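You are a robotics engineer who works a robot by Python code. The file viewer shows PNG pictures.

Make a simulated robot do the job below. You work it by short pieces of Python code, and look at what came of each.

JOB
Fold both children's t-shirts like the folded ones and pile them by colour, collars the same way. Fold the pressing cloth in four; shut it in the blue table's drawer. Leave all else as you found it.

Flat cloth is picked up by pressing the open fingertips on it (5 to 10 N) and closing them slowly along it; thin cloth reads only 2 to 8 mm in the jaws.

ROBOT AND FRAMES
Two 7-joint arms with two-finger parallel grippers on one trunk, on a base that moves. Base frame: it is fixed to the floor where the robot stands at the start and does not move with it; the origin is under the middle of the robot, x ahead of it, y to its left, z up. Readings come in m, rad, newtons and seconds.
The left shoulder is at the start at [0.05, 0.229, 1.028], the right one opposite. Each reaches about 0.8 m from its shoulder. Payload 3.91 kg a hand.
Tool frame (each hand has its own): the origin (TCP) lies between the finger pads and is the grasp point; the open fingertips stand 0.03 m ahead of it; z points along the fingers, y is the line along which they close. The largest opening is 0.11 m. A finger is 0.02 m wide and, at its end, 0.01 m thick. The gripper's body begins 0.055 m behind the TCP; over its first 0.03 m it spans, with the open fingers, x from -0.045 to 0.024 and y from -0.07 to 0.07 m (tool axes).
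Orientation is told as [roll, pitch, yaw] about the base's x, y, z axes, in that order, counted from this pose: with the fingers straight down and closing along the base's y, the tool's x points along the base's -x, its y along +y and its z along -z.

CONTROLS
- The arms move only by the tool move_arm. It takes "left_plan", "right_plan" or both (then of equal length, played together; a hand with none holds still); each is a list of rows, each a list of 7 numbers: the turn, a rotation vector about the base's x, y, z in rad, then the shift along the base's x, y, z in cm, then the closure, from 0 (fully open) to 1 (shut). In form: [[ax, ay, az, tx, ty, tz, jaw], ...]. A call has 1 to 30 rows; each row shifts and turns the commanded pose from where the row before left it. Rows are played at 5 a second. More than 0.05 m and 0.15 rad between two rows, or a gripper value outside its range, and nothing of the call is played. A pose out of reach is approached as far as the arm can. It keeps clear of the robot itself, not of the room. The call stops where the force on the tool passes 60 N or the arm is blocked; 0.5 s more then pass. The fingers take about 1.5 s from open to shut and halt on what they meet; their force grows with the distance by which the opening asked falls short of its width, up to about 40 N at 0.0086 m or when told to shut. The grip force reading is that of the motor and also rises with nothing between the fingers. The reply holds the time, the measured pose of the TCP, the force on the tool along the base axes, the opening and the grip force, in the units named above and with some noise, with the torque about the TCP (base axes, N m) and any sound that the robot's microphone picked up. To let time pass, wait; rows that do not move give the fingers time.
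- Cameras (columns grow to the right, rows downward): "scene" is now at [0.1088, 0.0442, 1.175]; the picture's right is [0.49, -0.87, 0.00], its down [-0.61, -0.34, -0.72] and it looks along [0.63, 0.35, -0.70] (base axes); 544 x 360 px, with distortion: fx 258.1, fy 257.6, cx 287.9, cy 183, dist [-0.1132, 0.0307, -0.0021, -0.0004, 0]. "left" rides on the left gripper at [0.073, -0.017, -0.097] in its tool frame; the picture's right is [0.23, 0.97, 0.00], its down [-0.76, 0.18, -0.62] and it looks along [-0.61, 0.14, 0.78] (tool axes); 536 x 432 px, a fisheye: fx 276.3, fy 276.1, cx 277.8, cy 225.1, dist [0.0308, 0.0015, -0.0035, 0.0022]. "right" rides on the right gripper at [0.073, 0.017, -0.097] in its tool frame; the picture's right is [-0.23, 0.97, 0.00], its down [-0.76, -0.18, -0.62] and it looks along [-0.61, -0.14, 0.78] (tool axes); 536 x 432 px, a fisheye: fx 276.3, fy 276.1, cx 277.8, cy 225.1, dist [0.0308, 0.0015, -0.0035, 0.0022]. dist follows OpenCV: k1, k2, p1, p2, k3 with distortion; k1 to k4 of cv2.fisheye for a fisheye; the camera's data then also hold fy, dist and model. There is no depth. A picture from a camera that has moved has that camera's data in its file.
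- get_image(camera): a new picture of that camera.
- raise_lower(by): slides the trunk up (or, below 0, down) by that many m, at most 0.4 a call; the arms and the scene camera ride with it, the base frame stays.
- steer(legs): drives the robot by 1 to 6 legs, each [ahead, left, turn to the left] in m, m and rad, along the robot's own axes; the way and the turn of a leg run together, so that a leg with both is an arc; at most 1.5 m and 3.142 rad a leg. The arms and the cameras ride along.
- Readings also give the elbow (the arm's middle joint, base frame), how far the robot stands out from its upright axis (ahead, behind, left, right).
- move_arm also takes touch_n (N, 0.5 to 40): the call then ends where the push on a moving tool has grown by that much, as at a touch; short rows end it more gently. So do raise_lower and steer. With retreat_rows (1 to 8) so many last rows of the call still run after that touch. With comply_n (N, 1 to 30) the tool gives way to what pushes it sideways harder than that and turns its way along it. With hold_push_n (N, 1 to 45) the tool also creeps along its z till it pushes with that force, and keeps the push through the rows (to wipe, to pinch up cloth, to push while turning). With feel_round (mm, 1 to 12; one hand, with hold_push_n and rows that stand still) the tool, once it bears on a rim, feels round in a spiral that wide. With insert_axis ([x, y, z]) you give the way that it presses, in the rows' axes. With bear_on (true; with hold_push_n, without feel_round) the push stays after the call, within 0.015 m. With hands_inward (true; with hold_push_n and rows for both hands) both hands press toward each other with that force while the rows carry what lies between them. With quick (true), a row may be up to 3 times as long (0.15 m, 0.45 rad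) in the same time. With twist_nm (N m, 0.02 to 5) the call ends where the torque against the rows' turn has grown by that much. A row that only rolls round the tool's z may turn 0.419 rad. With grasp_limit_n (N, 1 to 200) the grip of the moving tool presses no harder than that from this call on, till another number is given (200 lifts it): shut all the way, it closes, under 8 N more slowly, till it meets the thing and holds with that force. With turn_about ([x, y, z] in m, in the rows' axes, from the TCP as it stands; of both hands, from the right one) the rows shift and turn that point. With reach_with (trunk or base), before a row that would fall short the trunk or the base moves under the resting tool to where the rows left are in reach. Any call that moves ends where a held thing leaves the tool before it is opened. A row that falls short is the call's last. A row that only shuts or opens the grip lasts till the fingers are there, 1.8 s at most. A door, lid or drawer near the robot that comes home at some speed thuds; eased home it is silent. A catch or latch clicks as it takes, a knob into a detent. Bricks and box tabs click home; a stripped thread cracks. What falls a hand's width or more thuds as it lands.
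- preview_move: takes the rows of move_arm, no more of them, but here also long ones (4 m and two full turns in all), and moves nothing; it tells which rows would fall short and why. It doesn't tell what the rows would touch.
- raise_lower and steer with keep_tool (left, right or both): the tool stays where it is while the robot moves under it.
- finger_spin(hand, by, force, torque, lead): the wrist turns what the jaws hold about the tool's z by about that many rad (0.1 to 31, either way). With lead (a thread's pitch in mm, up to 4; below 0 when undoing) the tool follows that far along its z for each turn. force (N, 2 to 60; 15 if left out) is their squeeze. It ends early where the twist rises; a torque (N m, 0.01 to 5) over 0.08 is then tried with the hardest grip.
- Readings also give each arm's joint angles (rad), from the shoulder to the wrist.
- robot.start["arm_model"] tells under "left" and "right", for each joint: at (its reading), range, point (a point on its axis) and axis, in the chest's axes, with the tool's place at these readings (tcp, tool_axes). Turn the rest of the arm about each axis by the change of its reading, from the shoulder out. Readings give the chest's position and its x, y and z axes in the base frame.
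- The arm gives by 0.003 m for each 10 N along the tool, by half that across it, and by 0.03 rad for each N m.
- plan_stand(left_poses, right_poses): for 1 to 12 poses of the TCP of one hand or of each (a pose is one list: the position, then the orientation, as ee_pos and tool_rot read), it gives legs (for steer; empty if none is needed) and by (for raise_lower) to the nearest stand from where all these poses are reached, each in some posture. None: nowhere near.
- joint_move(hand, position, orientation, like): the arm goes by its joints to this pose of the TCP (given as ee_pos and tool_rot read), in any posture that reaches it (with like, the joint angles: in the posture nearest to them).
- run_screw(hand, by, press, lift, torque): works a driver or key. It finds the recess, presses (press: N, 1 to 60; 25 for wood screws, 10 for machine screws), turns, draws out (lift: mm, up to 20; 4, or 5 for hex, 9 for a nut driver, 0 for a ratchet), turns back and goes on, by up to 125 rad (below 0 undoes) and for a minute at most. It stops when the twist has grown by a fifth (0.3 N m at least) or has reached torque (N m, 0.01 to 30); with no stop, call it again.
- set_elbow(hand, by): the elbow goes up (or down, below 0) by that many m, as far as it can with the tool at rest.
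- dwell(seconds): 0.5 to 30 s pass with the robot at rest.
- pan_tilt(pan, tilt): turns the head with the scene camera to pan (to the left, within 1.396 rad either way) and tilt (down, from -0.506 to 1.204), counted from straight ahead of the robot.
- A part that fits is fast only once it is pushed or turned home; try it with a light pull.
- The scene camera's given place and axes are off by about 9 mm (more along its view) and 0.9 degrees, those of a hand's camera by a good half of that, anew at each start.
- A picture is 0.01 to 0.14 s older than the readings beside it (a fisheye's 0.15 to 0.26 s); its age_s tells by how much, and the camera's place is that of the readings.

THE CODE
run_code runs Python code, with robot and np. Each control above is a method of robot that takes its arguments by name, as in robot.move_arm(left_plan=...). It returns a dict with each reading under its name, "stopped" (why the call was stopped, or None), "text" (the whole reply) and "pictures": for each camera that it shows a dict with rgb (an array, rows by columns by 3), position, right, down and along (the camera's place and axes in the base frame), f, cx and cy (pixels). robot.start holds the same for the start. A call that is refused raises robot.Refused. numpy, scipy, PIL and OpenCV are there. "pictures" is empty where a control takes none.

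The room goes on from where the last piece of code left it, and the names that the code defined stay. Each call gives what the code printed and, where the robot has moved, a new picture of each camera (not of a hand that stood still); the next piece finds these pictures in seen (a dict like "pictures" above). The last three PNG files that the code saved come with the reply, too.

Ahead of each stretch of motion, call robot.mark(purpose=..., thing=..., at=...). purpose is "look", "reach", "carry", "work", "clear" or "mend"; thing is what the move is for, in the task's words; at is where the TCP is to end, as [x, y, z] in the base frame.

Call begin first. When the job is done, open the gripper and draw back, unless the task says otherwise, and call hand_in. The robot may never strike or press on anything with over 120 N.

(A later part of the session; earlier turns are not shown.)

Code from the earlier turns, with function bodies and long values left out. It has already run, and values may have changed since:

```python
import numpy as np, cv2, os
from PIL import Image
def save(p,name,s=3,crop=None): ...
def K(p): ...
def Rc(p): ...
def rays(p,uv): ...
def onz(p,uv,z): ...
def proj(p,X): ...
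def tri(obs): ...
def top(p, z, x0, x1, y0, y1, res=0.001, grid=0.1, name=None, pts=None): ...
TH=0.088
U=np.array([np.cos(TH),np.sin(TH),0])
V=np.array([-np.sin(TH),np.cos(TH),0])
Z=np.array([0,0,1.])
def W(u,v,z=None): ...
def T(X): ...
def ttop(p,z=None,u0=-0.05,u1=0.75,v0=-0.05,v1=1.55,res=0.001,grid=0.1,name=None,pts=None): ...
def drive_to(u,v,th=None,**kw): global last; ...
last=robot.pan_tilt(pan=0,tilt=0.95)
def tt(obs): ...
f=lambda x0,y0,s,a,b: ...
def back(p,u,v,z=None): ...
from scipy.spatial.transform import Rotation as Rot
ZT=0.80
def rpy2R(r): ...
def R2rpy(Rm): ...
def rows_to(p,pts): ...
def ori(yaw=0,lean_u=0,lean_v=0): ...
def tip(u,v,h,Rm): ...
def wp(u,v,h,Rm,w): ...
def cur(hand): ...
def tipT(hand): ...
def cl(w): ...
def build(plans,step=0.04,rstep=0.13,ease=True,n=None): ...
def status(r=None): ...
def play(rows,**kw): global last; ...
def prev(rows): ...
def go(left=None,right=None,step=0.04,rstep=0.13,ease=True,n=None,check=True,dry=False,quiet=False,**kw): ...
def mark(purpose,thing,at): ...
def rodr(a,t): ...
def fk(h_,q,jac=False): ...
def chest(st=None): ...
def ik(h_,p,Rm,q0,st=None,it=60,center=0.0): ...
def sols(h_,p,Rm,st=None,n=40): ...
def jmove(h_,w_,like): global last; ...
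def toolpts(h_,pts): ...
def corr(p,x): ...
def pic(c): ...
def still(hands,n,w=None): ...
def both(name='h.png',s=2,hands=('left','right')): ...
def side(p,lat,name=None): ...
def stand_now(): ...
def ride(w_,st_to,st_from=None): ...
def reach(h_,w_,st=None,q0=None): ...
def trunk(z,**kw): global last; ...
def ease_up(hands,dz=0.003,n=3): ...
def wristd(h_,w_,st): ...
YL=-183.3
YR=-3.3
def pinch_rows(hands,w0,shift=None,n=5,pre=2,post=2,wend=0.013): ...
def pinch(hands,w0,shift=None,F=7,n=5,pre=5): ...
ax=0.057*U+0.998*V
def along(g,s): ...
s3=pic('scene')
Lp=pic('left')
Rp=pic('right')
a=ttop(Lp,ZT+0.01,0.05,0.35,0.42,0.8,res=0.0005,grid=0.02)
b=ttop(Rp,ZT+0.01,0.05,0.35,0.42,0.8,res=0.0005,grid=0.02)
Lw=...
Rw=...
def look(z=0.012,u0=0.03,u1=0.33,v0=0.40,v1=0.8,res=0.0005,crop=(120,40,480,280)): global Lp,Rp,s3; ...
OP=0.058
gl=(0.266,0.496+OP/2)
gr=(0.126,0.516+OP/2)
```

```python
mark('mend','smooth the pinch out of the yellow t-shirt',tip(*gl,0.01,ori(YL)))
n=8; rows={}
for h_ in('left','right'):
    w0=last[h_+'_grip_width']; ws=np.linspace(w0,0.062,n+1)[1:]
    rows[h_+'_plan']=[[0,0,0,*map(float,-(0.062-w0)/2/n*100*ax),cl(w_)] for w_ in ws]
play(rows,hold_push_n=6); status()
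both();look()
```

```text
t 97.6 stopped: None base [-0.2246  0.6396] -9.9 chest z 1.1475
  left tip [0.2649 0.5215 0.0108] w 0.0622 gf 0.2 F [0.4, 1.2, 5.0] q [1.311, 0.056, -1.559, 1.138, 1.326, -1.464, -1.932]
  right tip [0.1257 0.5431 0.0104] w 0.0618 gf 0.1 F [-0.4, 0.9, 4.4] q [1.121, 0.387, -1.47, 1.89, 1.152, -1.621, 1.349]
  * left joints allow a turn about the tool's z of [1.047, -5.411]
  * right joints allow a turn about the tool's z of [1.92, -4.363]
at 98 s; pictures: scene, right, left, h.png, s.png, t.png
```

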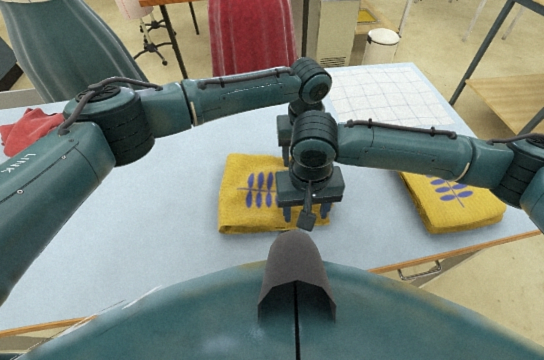

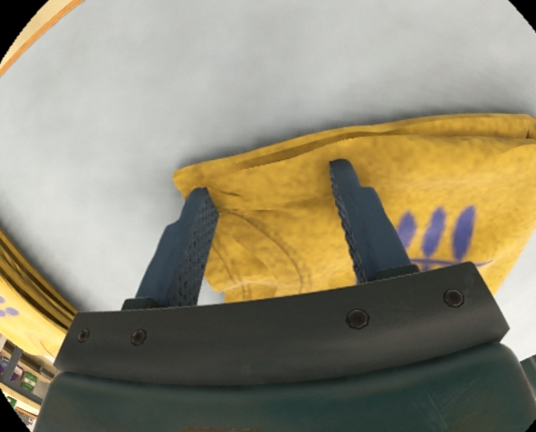

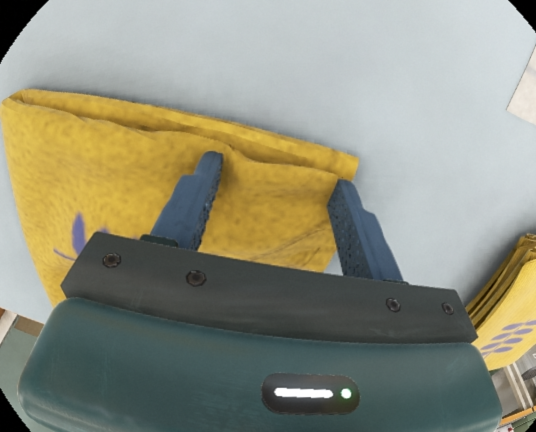

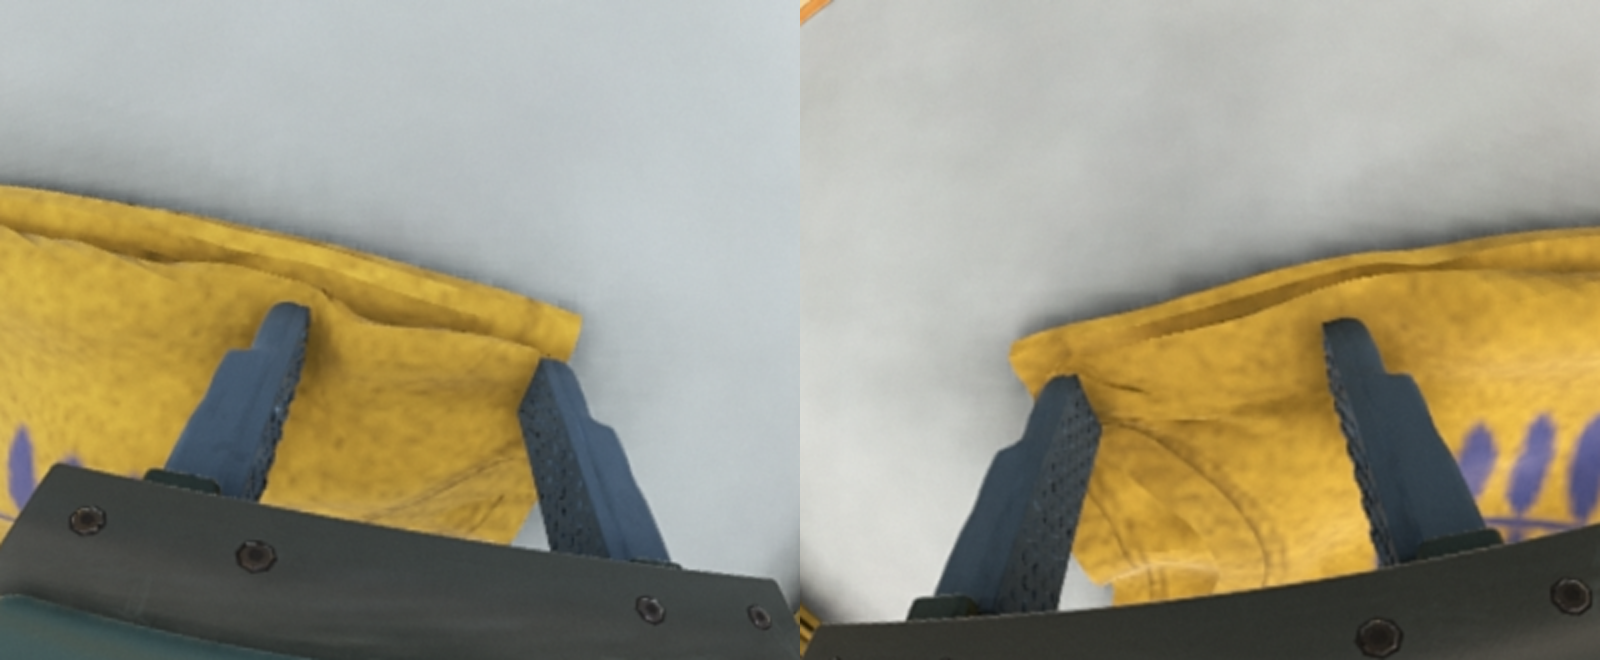

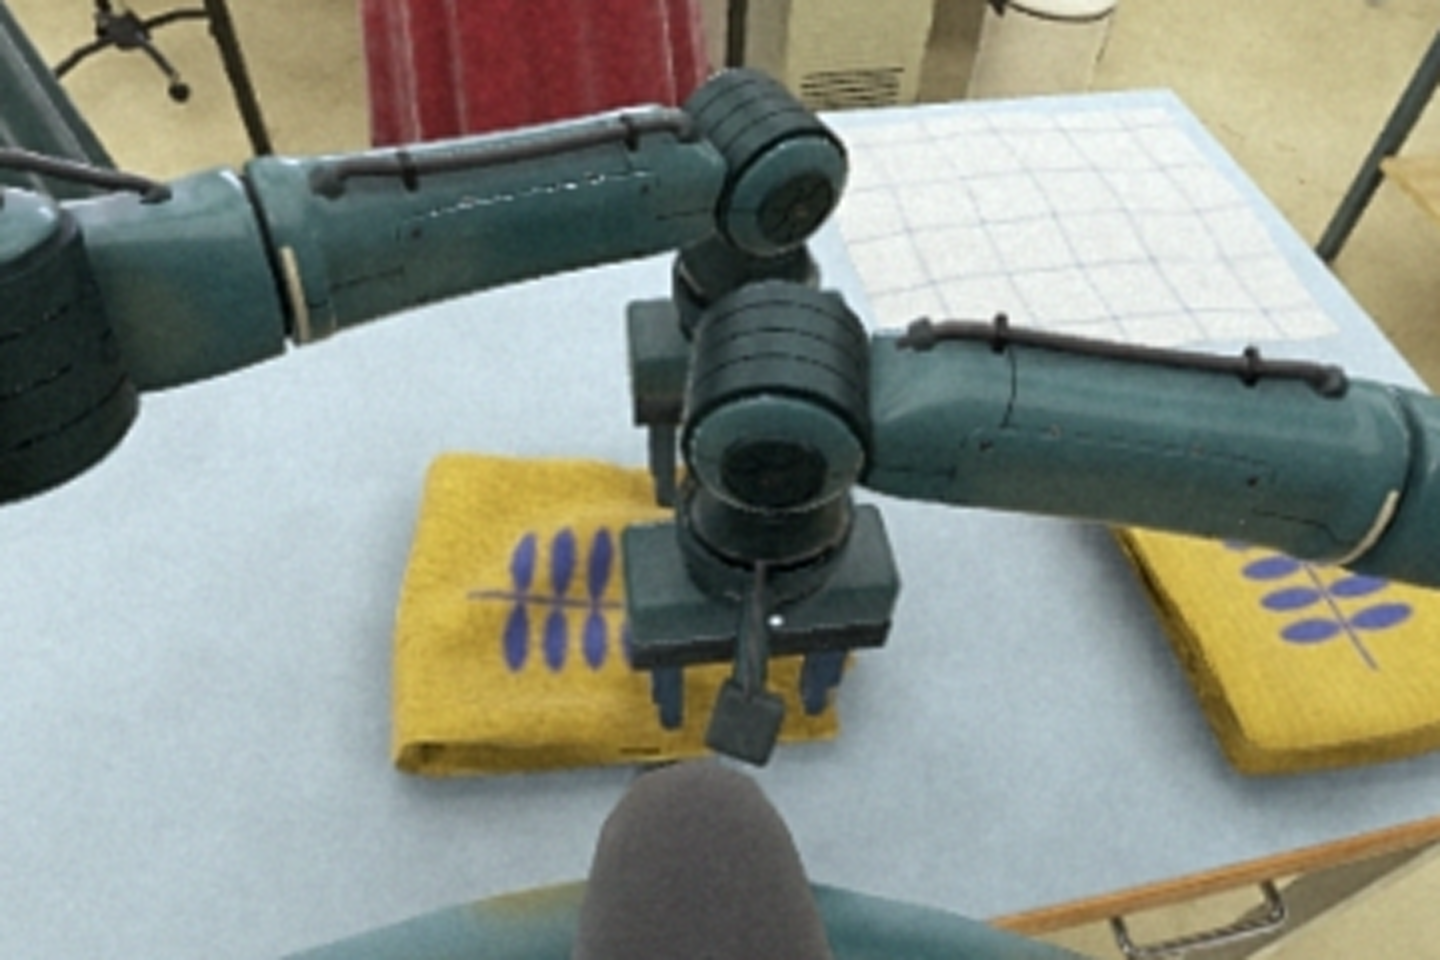

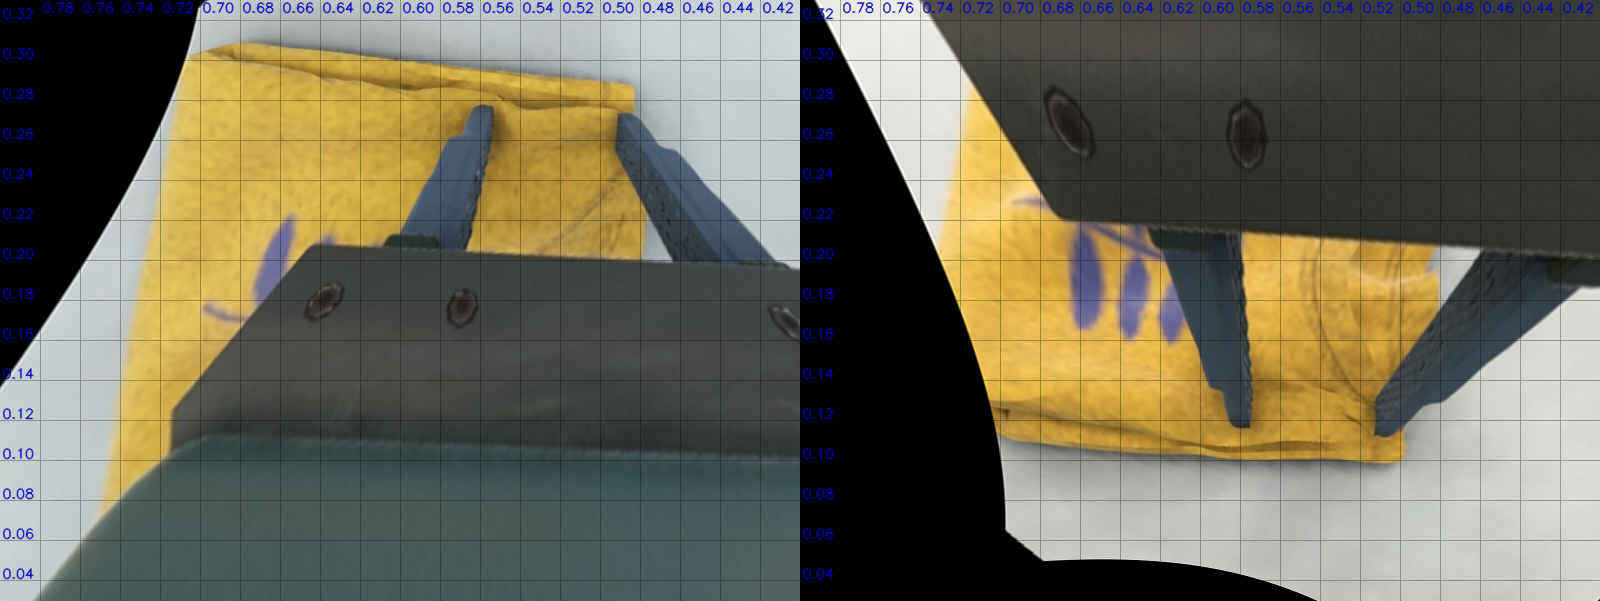

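```python
L0=cur('left');R0h=cur('right'); c0=W(0.20,0.61); c1=W(0.064,0.585)
def slid(P0,f_,ang=94,ft=None):
    M=Rot.from_euler('z',ang*f_,degrees=True).as_matrix(); ft=f_**2 if ft is None else ft
    p=c0+(c1-c0)*ft+M@(P0[0]-c0); return (p,M@P0[1],None)
fs=np.linspace(0,1,13)[1:]
go(left=[slid(L0,f_) for f_ in fs],right=[slid(R0h,f_) for f_ in fs],dry=True)
mark('work','turn the folded yellow t-shirt and slide it to the rim',slid(L0,1)[0])
go(left=[slid(L0,f_) for f_ in fs[:4]],right=[slid(R0h,f_) for f_ in fs[:4]],step=0.015,rstep=0.08,hold_push_n=5)
both();look()
```

```text
14 every row is in reach
t 99.6 stopped: None base [-0.2246  0.6395] -9.9 chest z 1.1475
  left tip [0.2863 0.5637 0.0113] w 0.0619 gf 0.2 F [0.8, -1.9, 5.3] q [1.285, 0.169, -1.501, 1.192, 1.293, -1.489, -1.456]
  right tip [0.156  0.511  0.0103] w 0.0619 gf 0.1 F [-1.1, 0.3, 4.8] q [1.187, 0.45, -1.499, 1.813, 1.213, -1.553, 0.688]
  * left joints allow a turn about the tool's z of [1.571, -5.061]
  * right joints allow a turn about the tool's z of [2.618, -3.665]
at 100 s; pictures: scene, right, left, h.png, s.png, t.png
```

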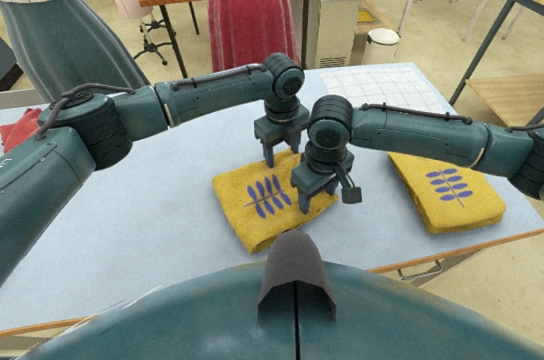

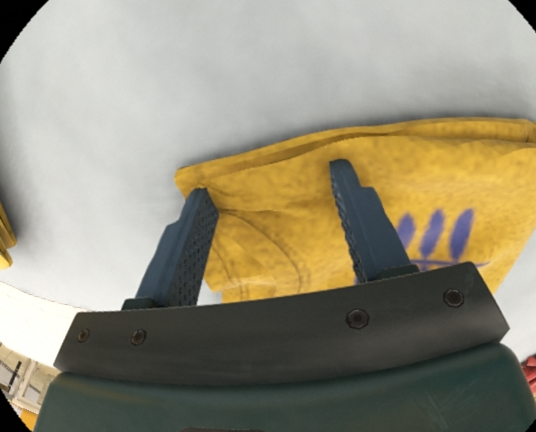

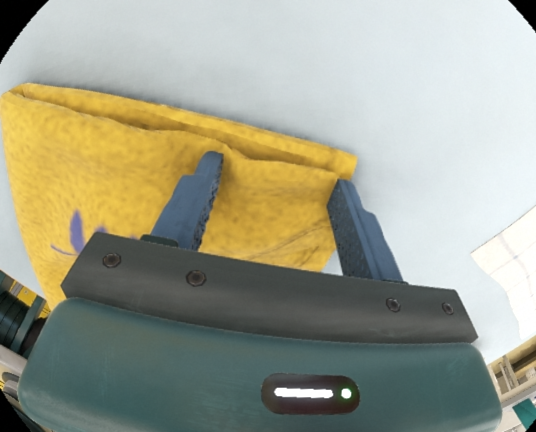

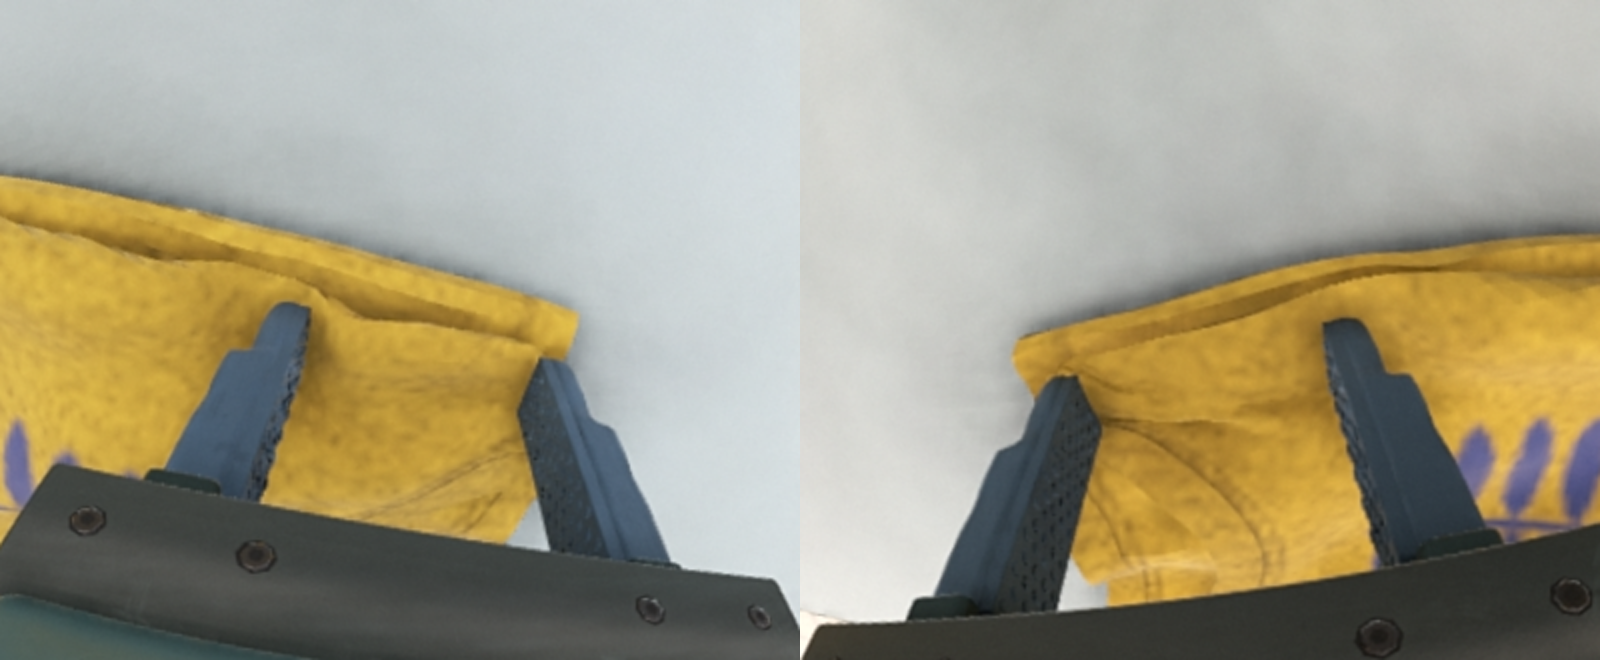

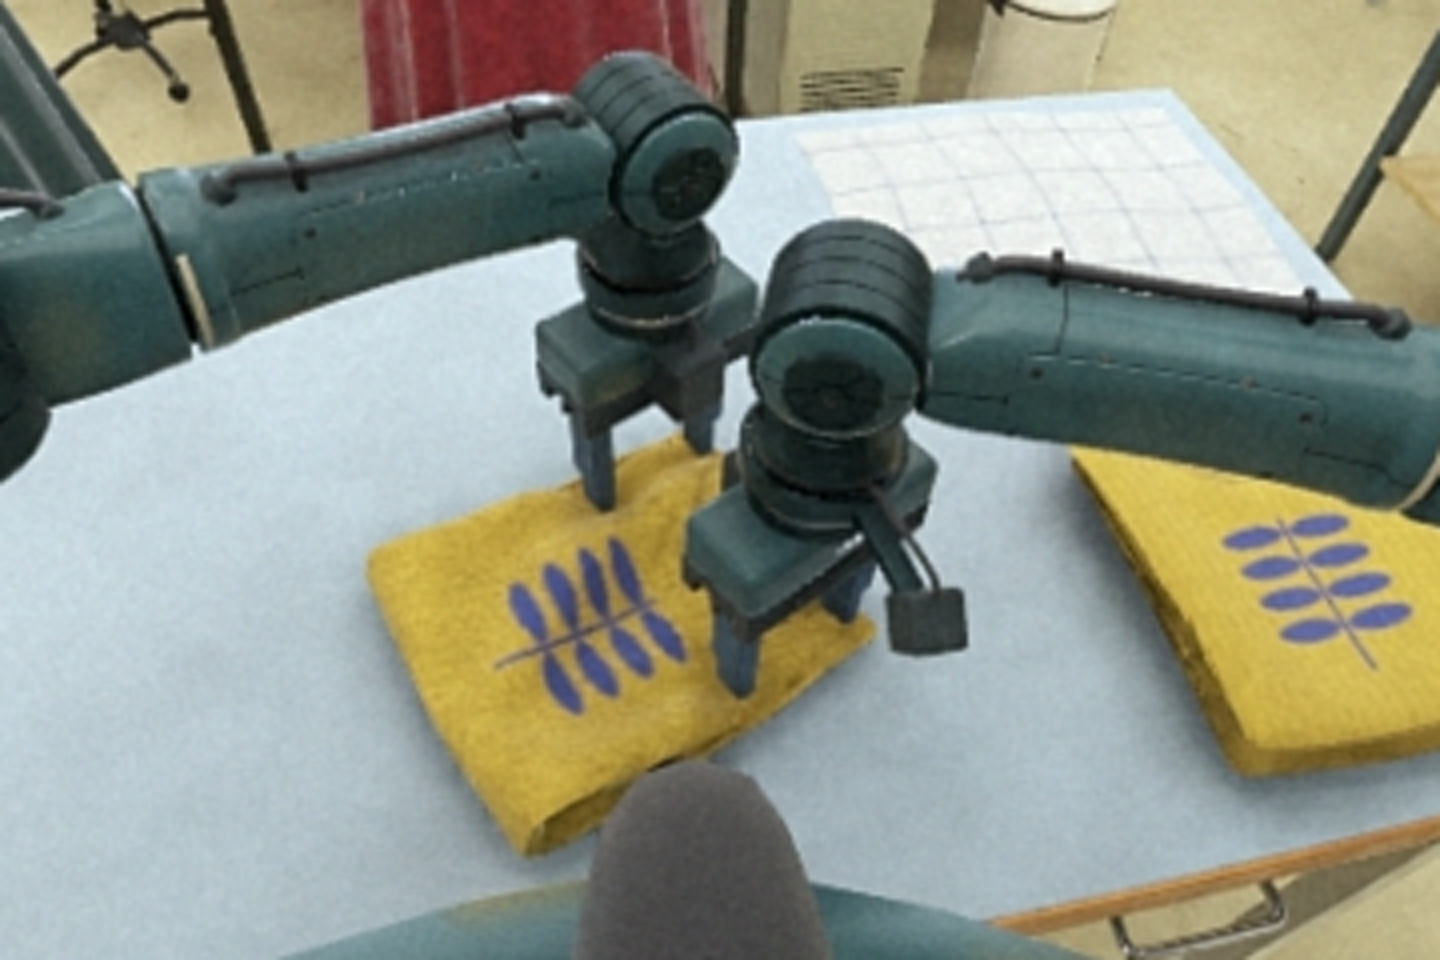

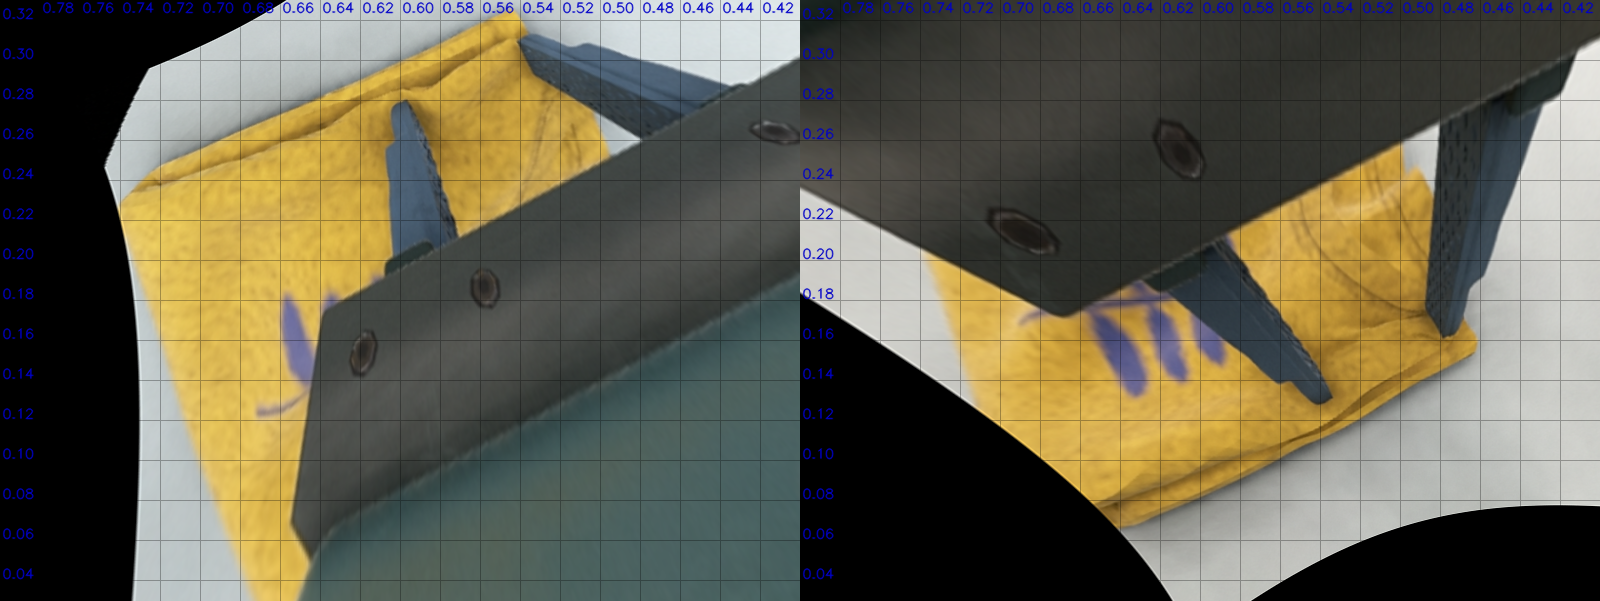

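```python
go(left=[slid(L0,f_,95) for f_ in fs[4:]],right=[slid(R0h,f_,95) for f_ in fs[4:]],step=0.018,rstep=0.09,hold_push_n=5)
both();look(u0=-0.1,u1=0.25,v0=0.42,v1=0.75)
```

```text
t 103.0 stopped: None base [-0.2246  0.6395] -9.9 chest z 1.1476
  left tip [0.1477 0.6573 0.0122] w 0.062 gf 0.0 F [1.3, -0.4, 4.2] q [1.077, 0.562, -1.407, 1.984, 1.155, -1.637, 0.01]
  right tip [0.1382 0.5165 0.0103] w 0.0618 gf 0.1 F [1.1, -0.9, 4.5] q [1.251, 0.456, -1.593, 1.876, 1.248, -1.503, -0.346]
  * left joints allow a turn about the tool's z of [3.142, -3.142]
  * right joints allow a turn about the tool's z of [3.665, -2.618]
at 103 s; pictures: scene, right, left, h.png, s.png, t.png
```

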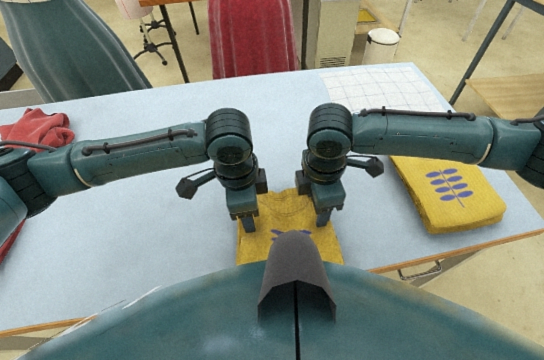

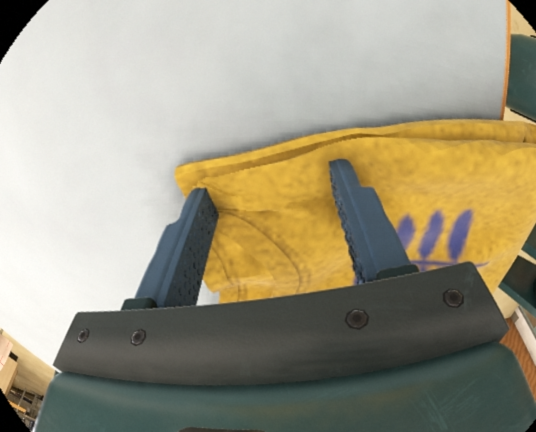

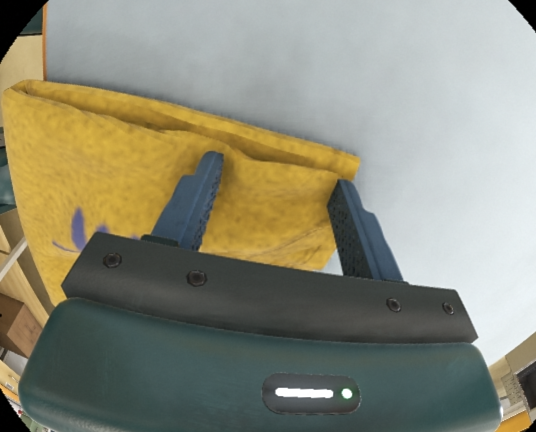

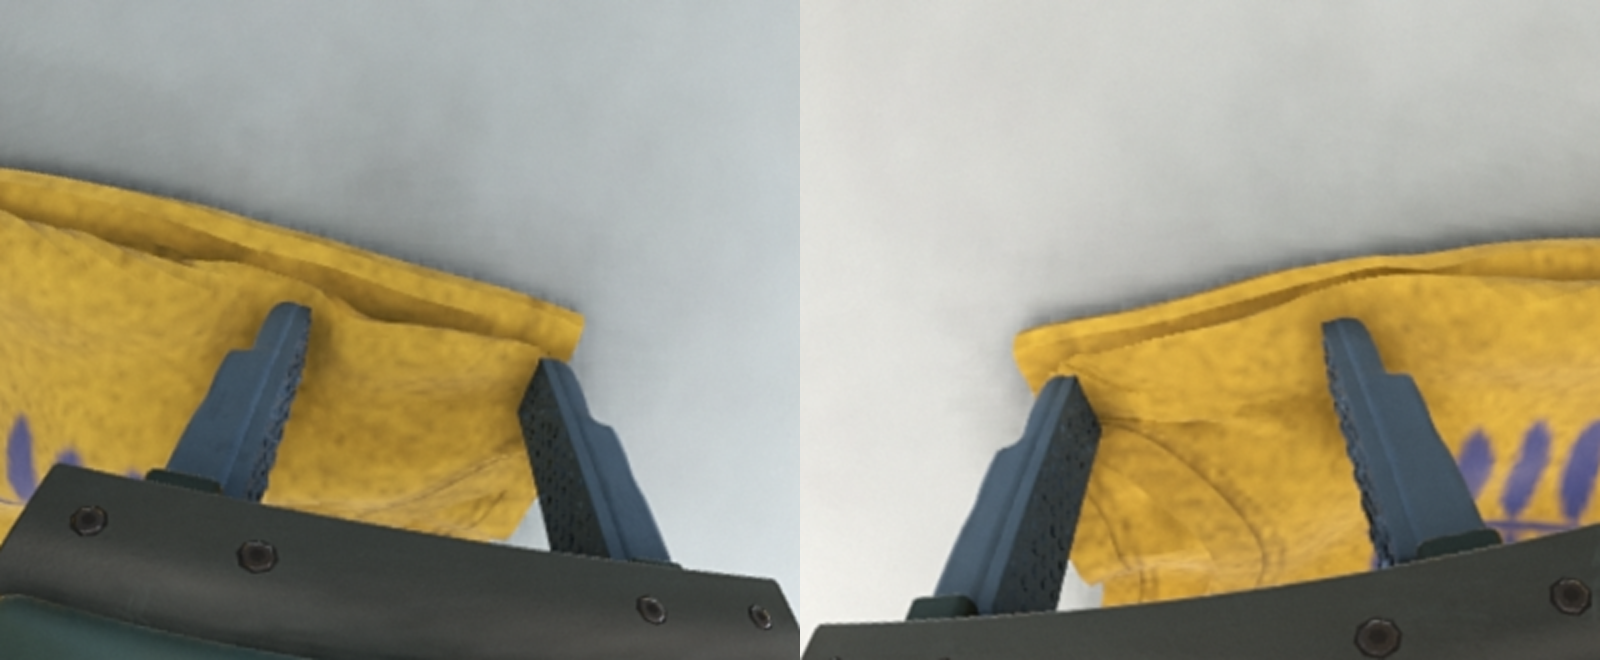

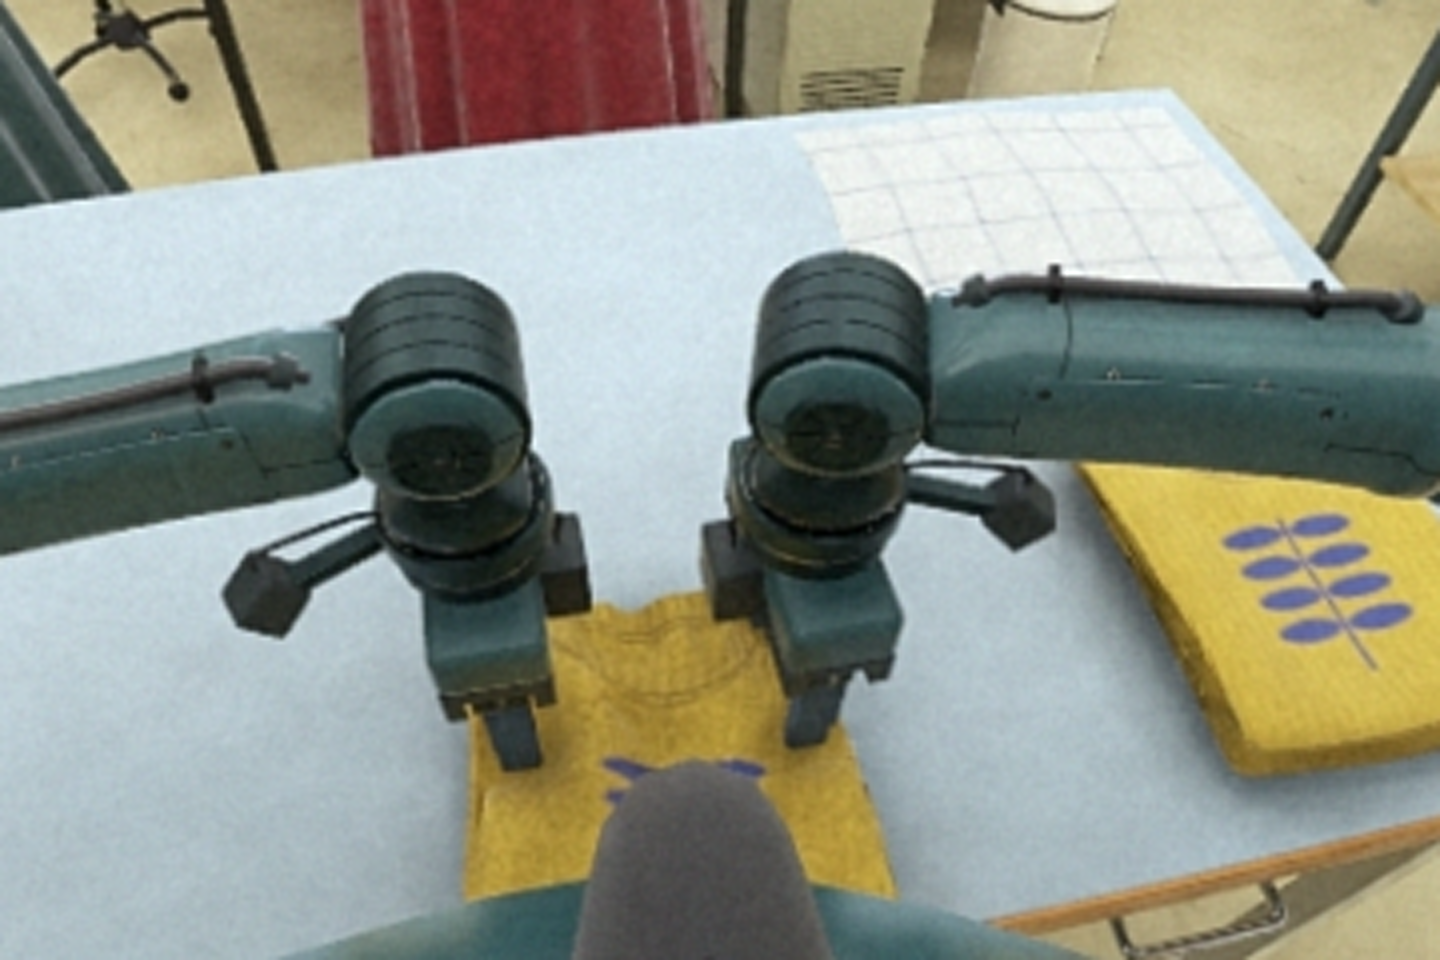

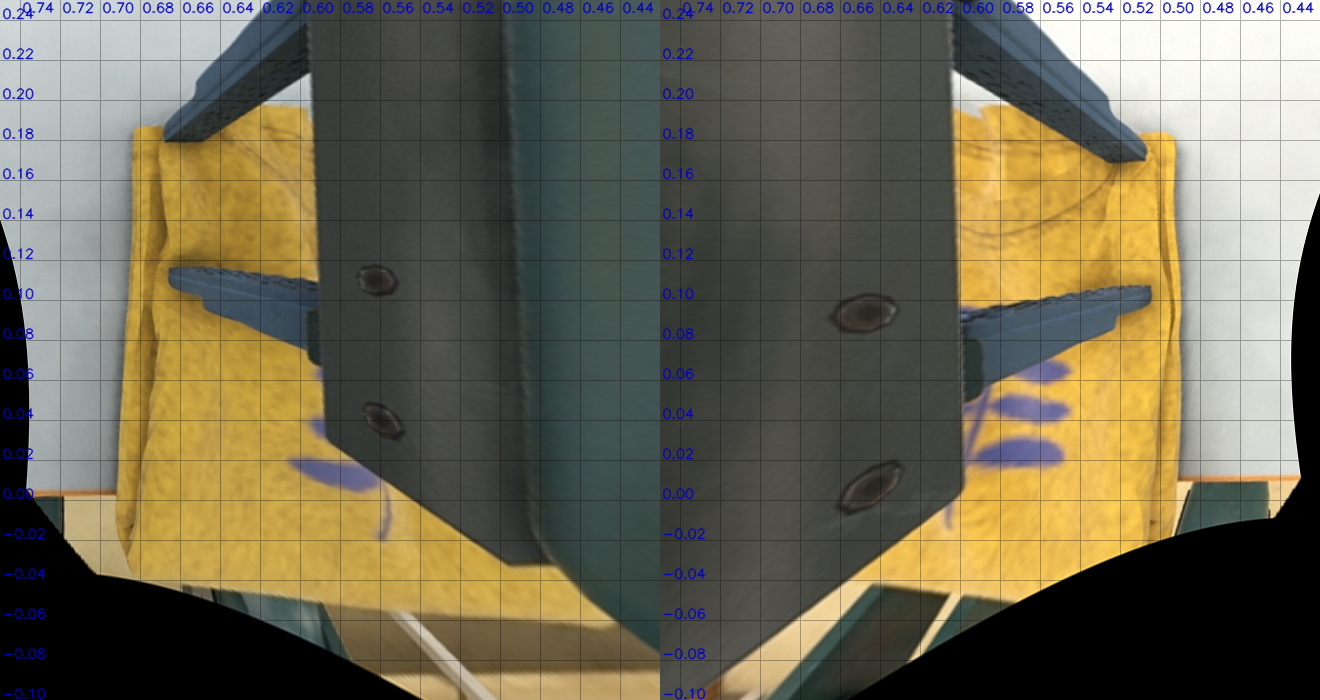

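```python
def sh(h_,du=0,dv=0,dz=0,w=None,Rm=None):
    p,R_=cur(h_); return (p+du*U+dv*V+dz*Z,R_ if Rm is None else Rm,w)
go(left=[sh('left',-0.018)],right=[sh('right',-0.018)],n=3,hold_push_n=5,quiet=True)
P1=(-0.46,0.70,0,1.1476)
pre=wp(-0.105,0.59,0.008,ori(90,86),0.07)
print(reach('right',pre,P1),reach('right',wp(-0.012,0.59,0.008,ori(90,86),0.07),P1))
hl=ride(wp(-0.05,0.92,0.17,ori(-90,0),0.06),P1); hr=ride(wp(-0.07,0.58,0.13,ori(90,45),0.07),P1)
mark('reach','folded yellow t-shirt, fold edge',pre[0])
go(left=[sh('left',0,0,0.05),hl],right=[sh('right',0,0,0.05),hr],quiet=True)
drive_to(P1[0],P1[1],TH)
go(right=[wp(-0.105,0.59,0.05,ori(90,75),0.07),pre])
s3=pic('scene');save(s3,'s.png',4,(150,60,510,300));Rp=pic('right');save(Rp,'r.png',2)
ttop(s3,ZT+0.015,-0.12,0.4,0.0,0.8,res=0.0007,grid=0.05,name='t.png');
```

```text
err 0.0002 q [ 0.37  0.64 -1.7   2.03 -1.19 -1.6   0.21] margin 0.41 err 0.0001 q [ 0.61  0.61 -1.7   1.89 -0.96 -1.49  0.3 ] margin 0.52
[-0.2400567485978975, 0.040092578796324954, 0.172] None [-0.467   0.6967  0.    ] 0.085
PREVIEW right hand would fall short: row 1, 2 (row 1: joint 4 at its end (1 is at the shoulder); short by 0.007 m and 0.035 rad; no clear posture reaches the last pose from here; it does with the base 0.0 m ahead and 0.1 to the left; it does with the tool turned by [0.017, -0.262, 0.0] rad about the base axes; with reach_with the robot looks for a place from which the rows are in reach)
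Traceback (most recent call last):
  File "code42", line 12, in <module>
    go(right=[wp(-0.105,0.59,0.05,ori(90,75),0.07),pre])
    ~~^^^^^^^^^^^^^^^^^^^^^^^^^^^^^^^^^^^^^^^^^^^^^^^^^^
  File "code10", line 82, in go
    print('PREVIEW',t); raise RuntimeError('would fall short')
                        ^^^^^^^^^^^^^^^^^^^^^^^^^^^^^^^^^^^^^^
RuntimeError: would fall short
at 109 s; pictures: scene, right, left
```

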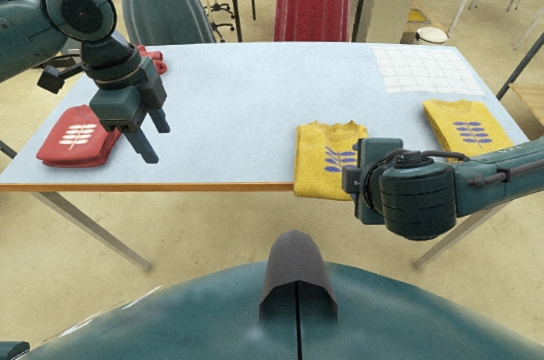

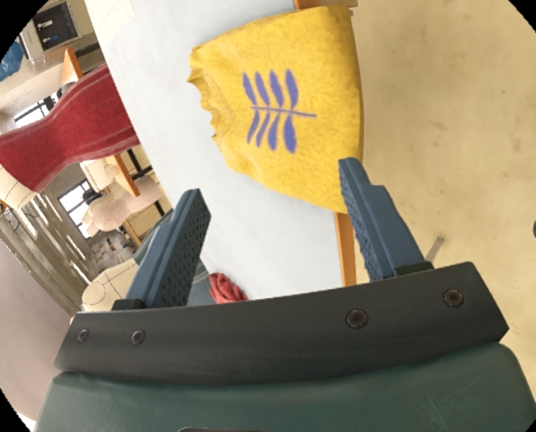

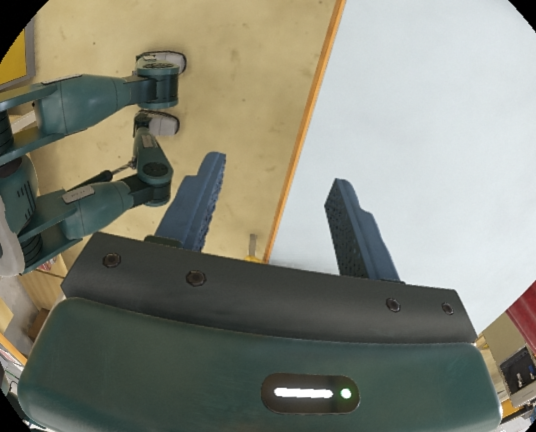

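```python
status()
go(right=[wp(-0.085,0.588,0.055,ori(90,65),0.07),pre])
s3=pic('scene');save(s3,'s.png',4,(150,60,510,300));Rp=pic('right');save(Rp,'r.png',2)
ttop(s3,ZT+0.015,-0.12,0.4,0.0,0.8,res=0.0007,grid=0.05,name='t.png');
```

```text
t 109.0 stopped: None base [-0.467   0.6967] -0.2 chest z 1.1484
  left tip [-0.0517  0.9229  0.1676] w 0.0592 gf 0.1 F [0.1, -0.4, -0.1] q [1.421, 0.946, -1.258, 1.998, 1.569, -1.778, -0.527]
  right tip [-0.0717  0.5818  0.1279] w 0.071 gf 0.0 F [-0.5, 0.1, 0.1] q [1.374, 0.682, -1.691, 2.505, 0.525, -1.742, 0.206]
t 111.5 stopped: None base [-0.4675  0.6969] -0.2 chest z 1.1478
  left tip [-0.0521  0.9229  0.1675] w 0.0592 gf 0.0 F [0.1, -0.7, -0.1] q [1.422, 0.946, -1.258, 1.998, 1.571, -1.78, -0.527]
  right tip [-0.1034  0.5887  0.0097] w 0.071 gf 0.1 F [-0.3, 0.5, 0.4] q [0.826, 0.496, -2.192, 2.037, -0.878, -1.937, 0.419]
  * right joints allow a turn about the tool's z of [2.793, -3.491]
at 112 s; pictures: scene, right, s.png, r.png, t.png
```

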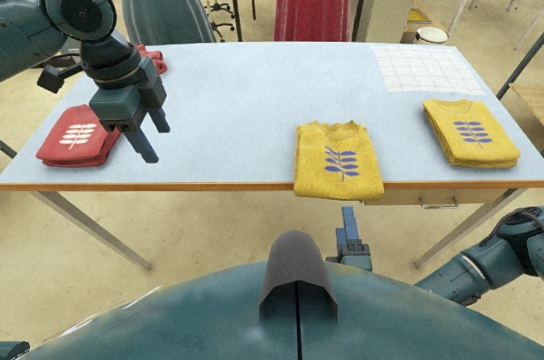

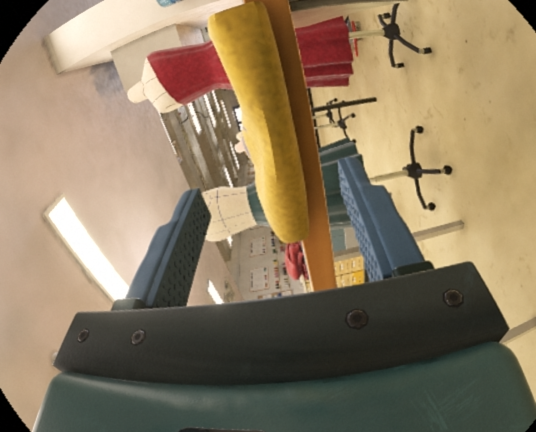

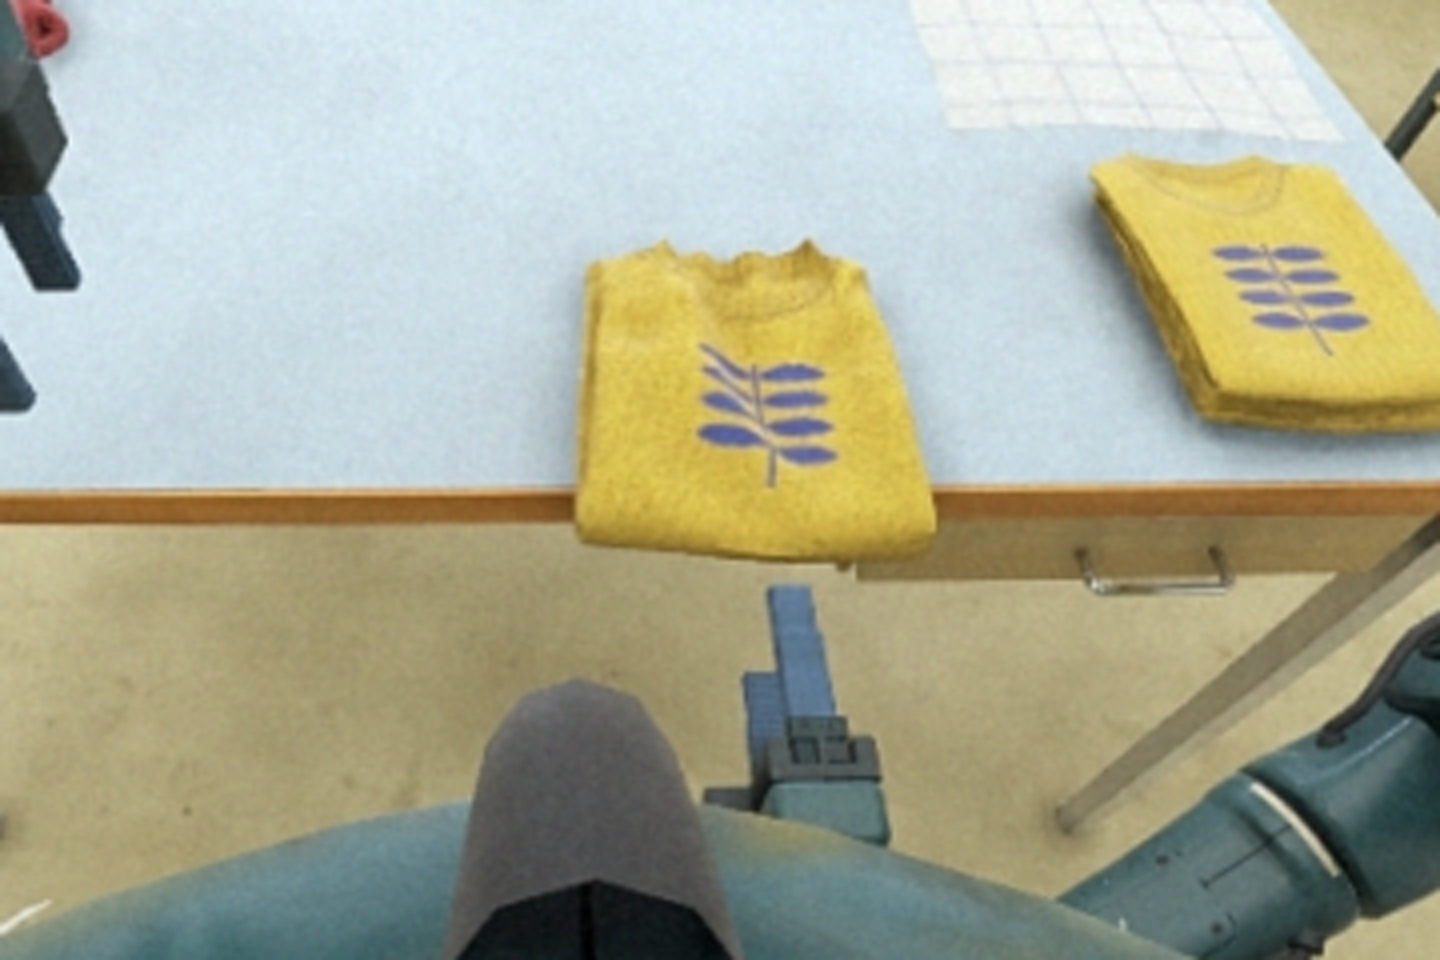

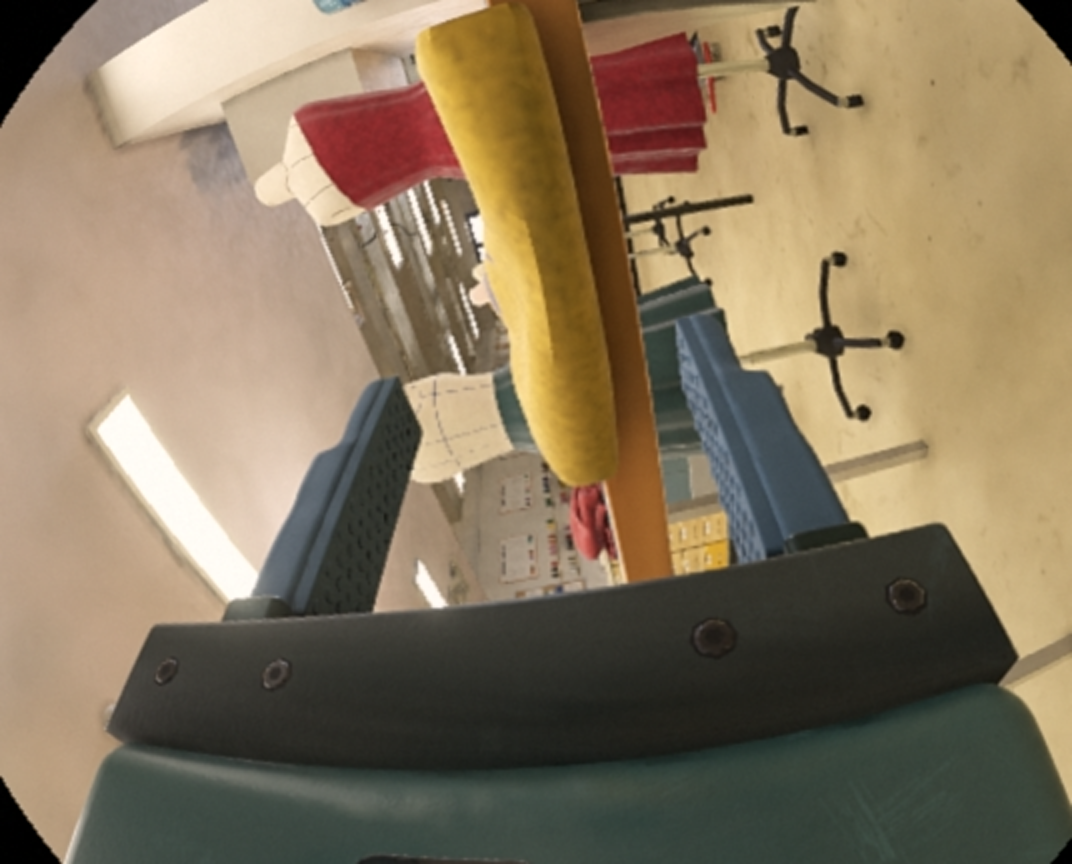

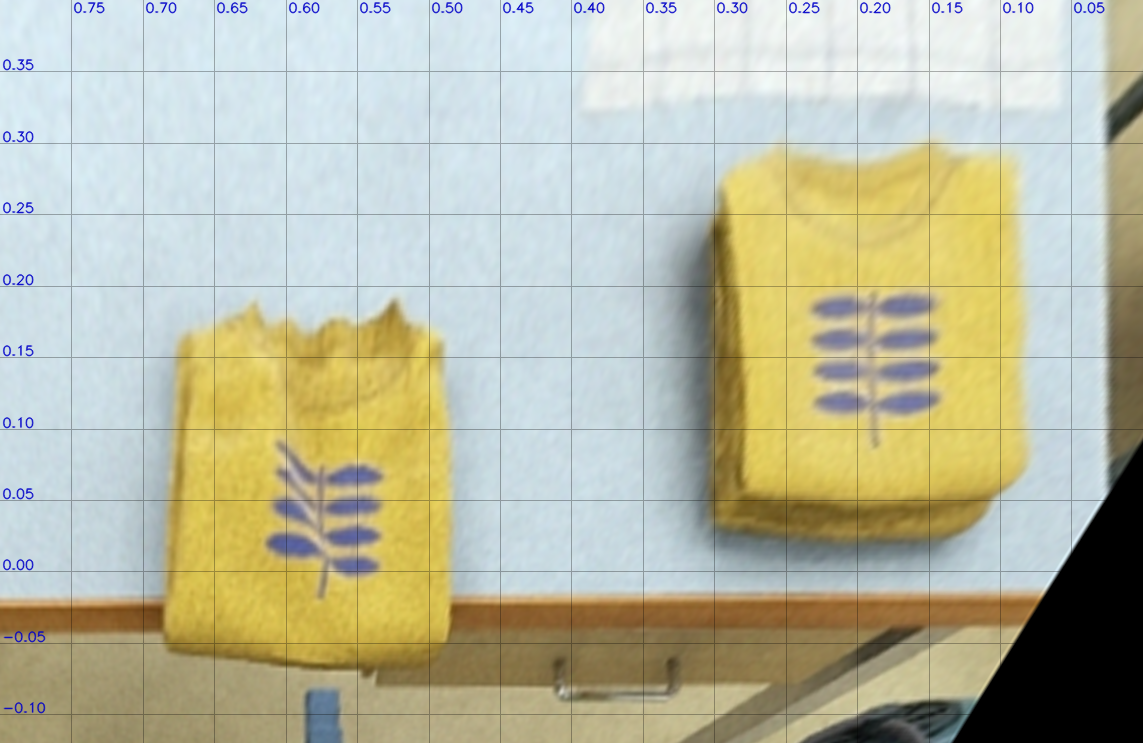

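```python
G=ori(90,86)
mark('reach','folded yellow t-shirt, fold edge',tip(-0.016,0.586,0.01,G))
go(right=[wp(-0.016,0.586,0.010,G,0.06)],step=0.025,quiet=True)
play({'right_plan':[[0,0,0,0,0,0,cl(w_)] for w_ in (0.045,0.03,0.018,0.0,0.0)]}); status()
Rp=pic('right');save(Rp,'r.png',2);s3=pic('scene');save(s3,'s.png',4,(150,60,510,300))
```

```text
t 116.2 stopped: None base [-0.4675  0.6969] -0.2 chest z 1.1485
  left tip [-0.0522  0.923   0.1675] w 0.0592 gf 0.1 F [0.1, -0.7, -0.1] q [1.421, 0.946, -1.258, 1.998, 1.569, -1.778, -0.527]
  right tip [-0.0164  0.586   0.0097] w 0.0046 gf 40.0 F [-0.3, 0.6, 0.4] q [0.824, 0.572, -1.951, 1.902, -0.833, -1.625, 0.414]
  * left_mean force [0.07, -0.71, -0.11]
  * right_mean force [-0.4, 0.6, 0.34]
  * right joints allow a turn about the tool's z of [2.793, -3.84]
at 116 s; pictures: scene, right, r.png, s.png
```

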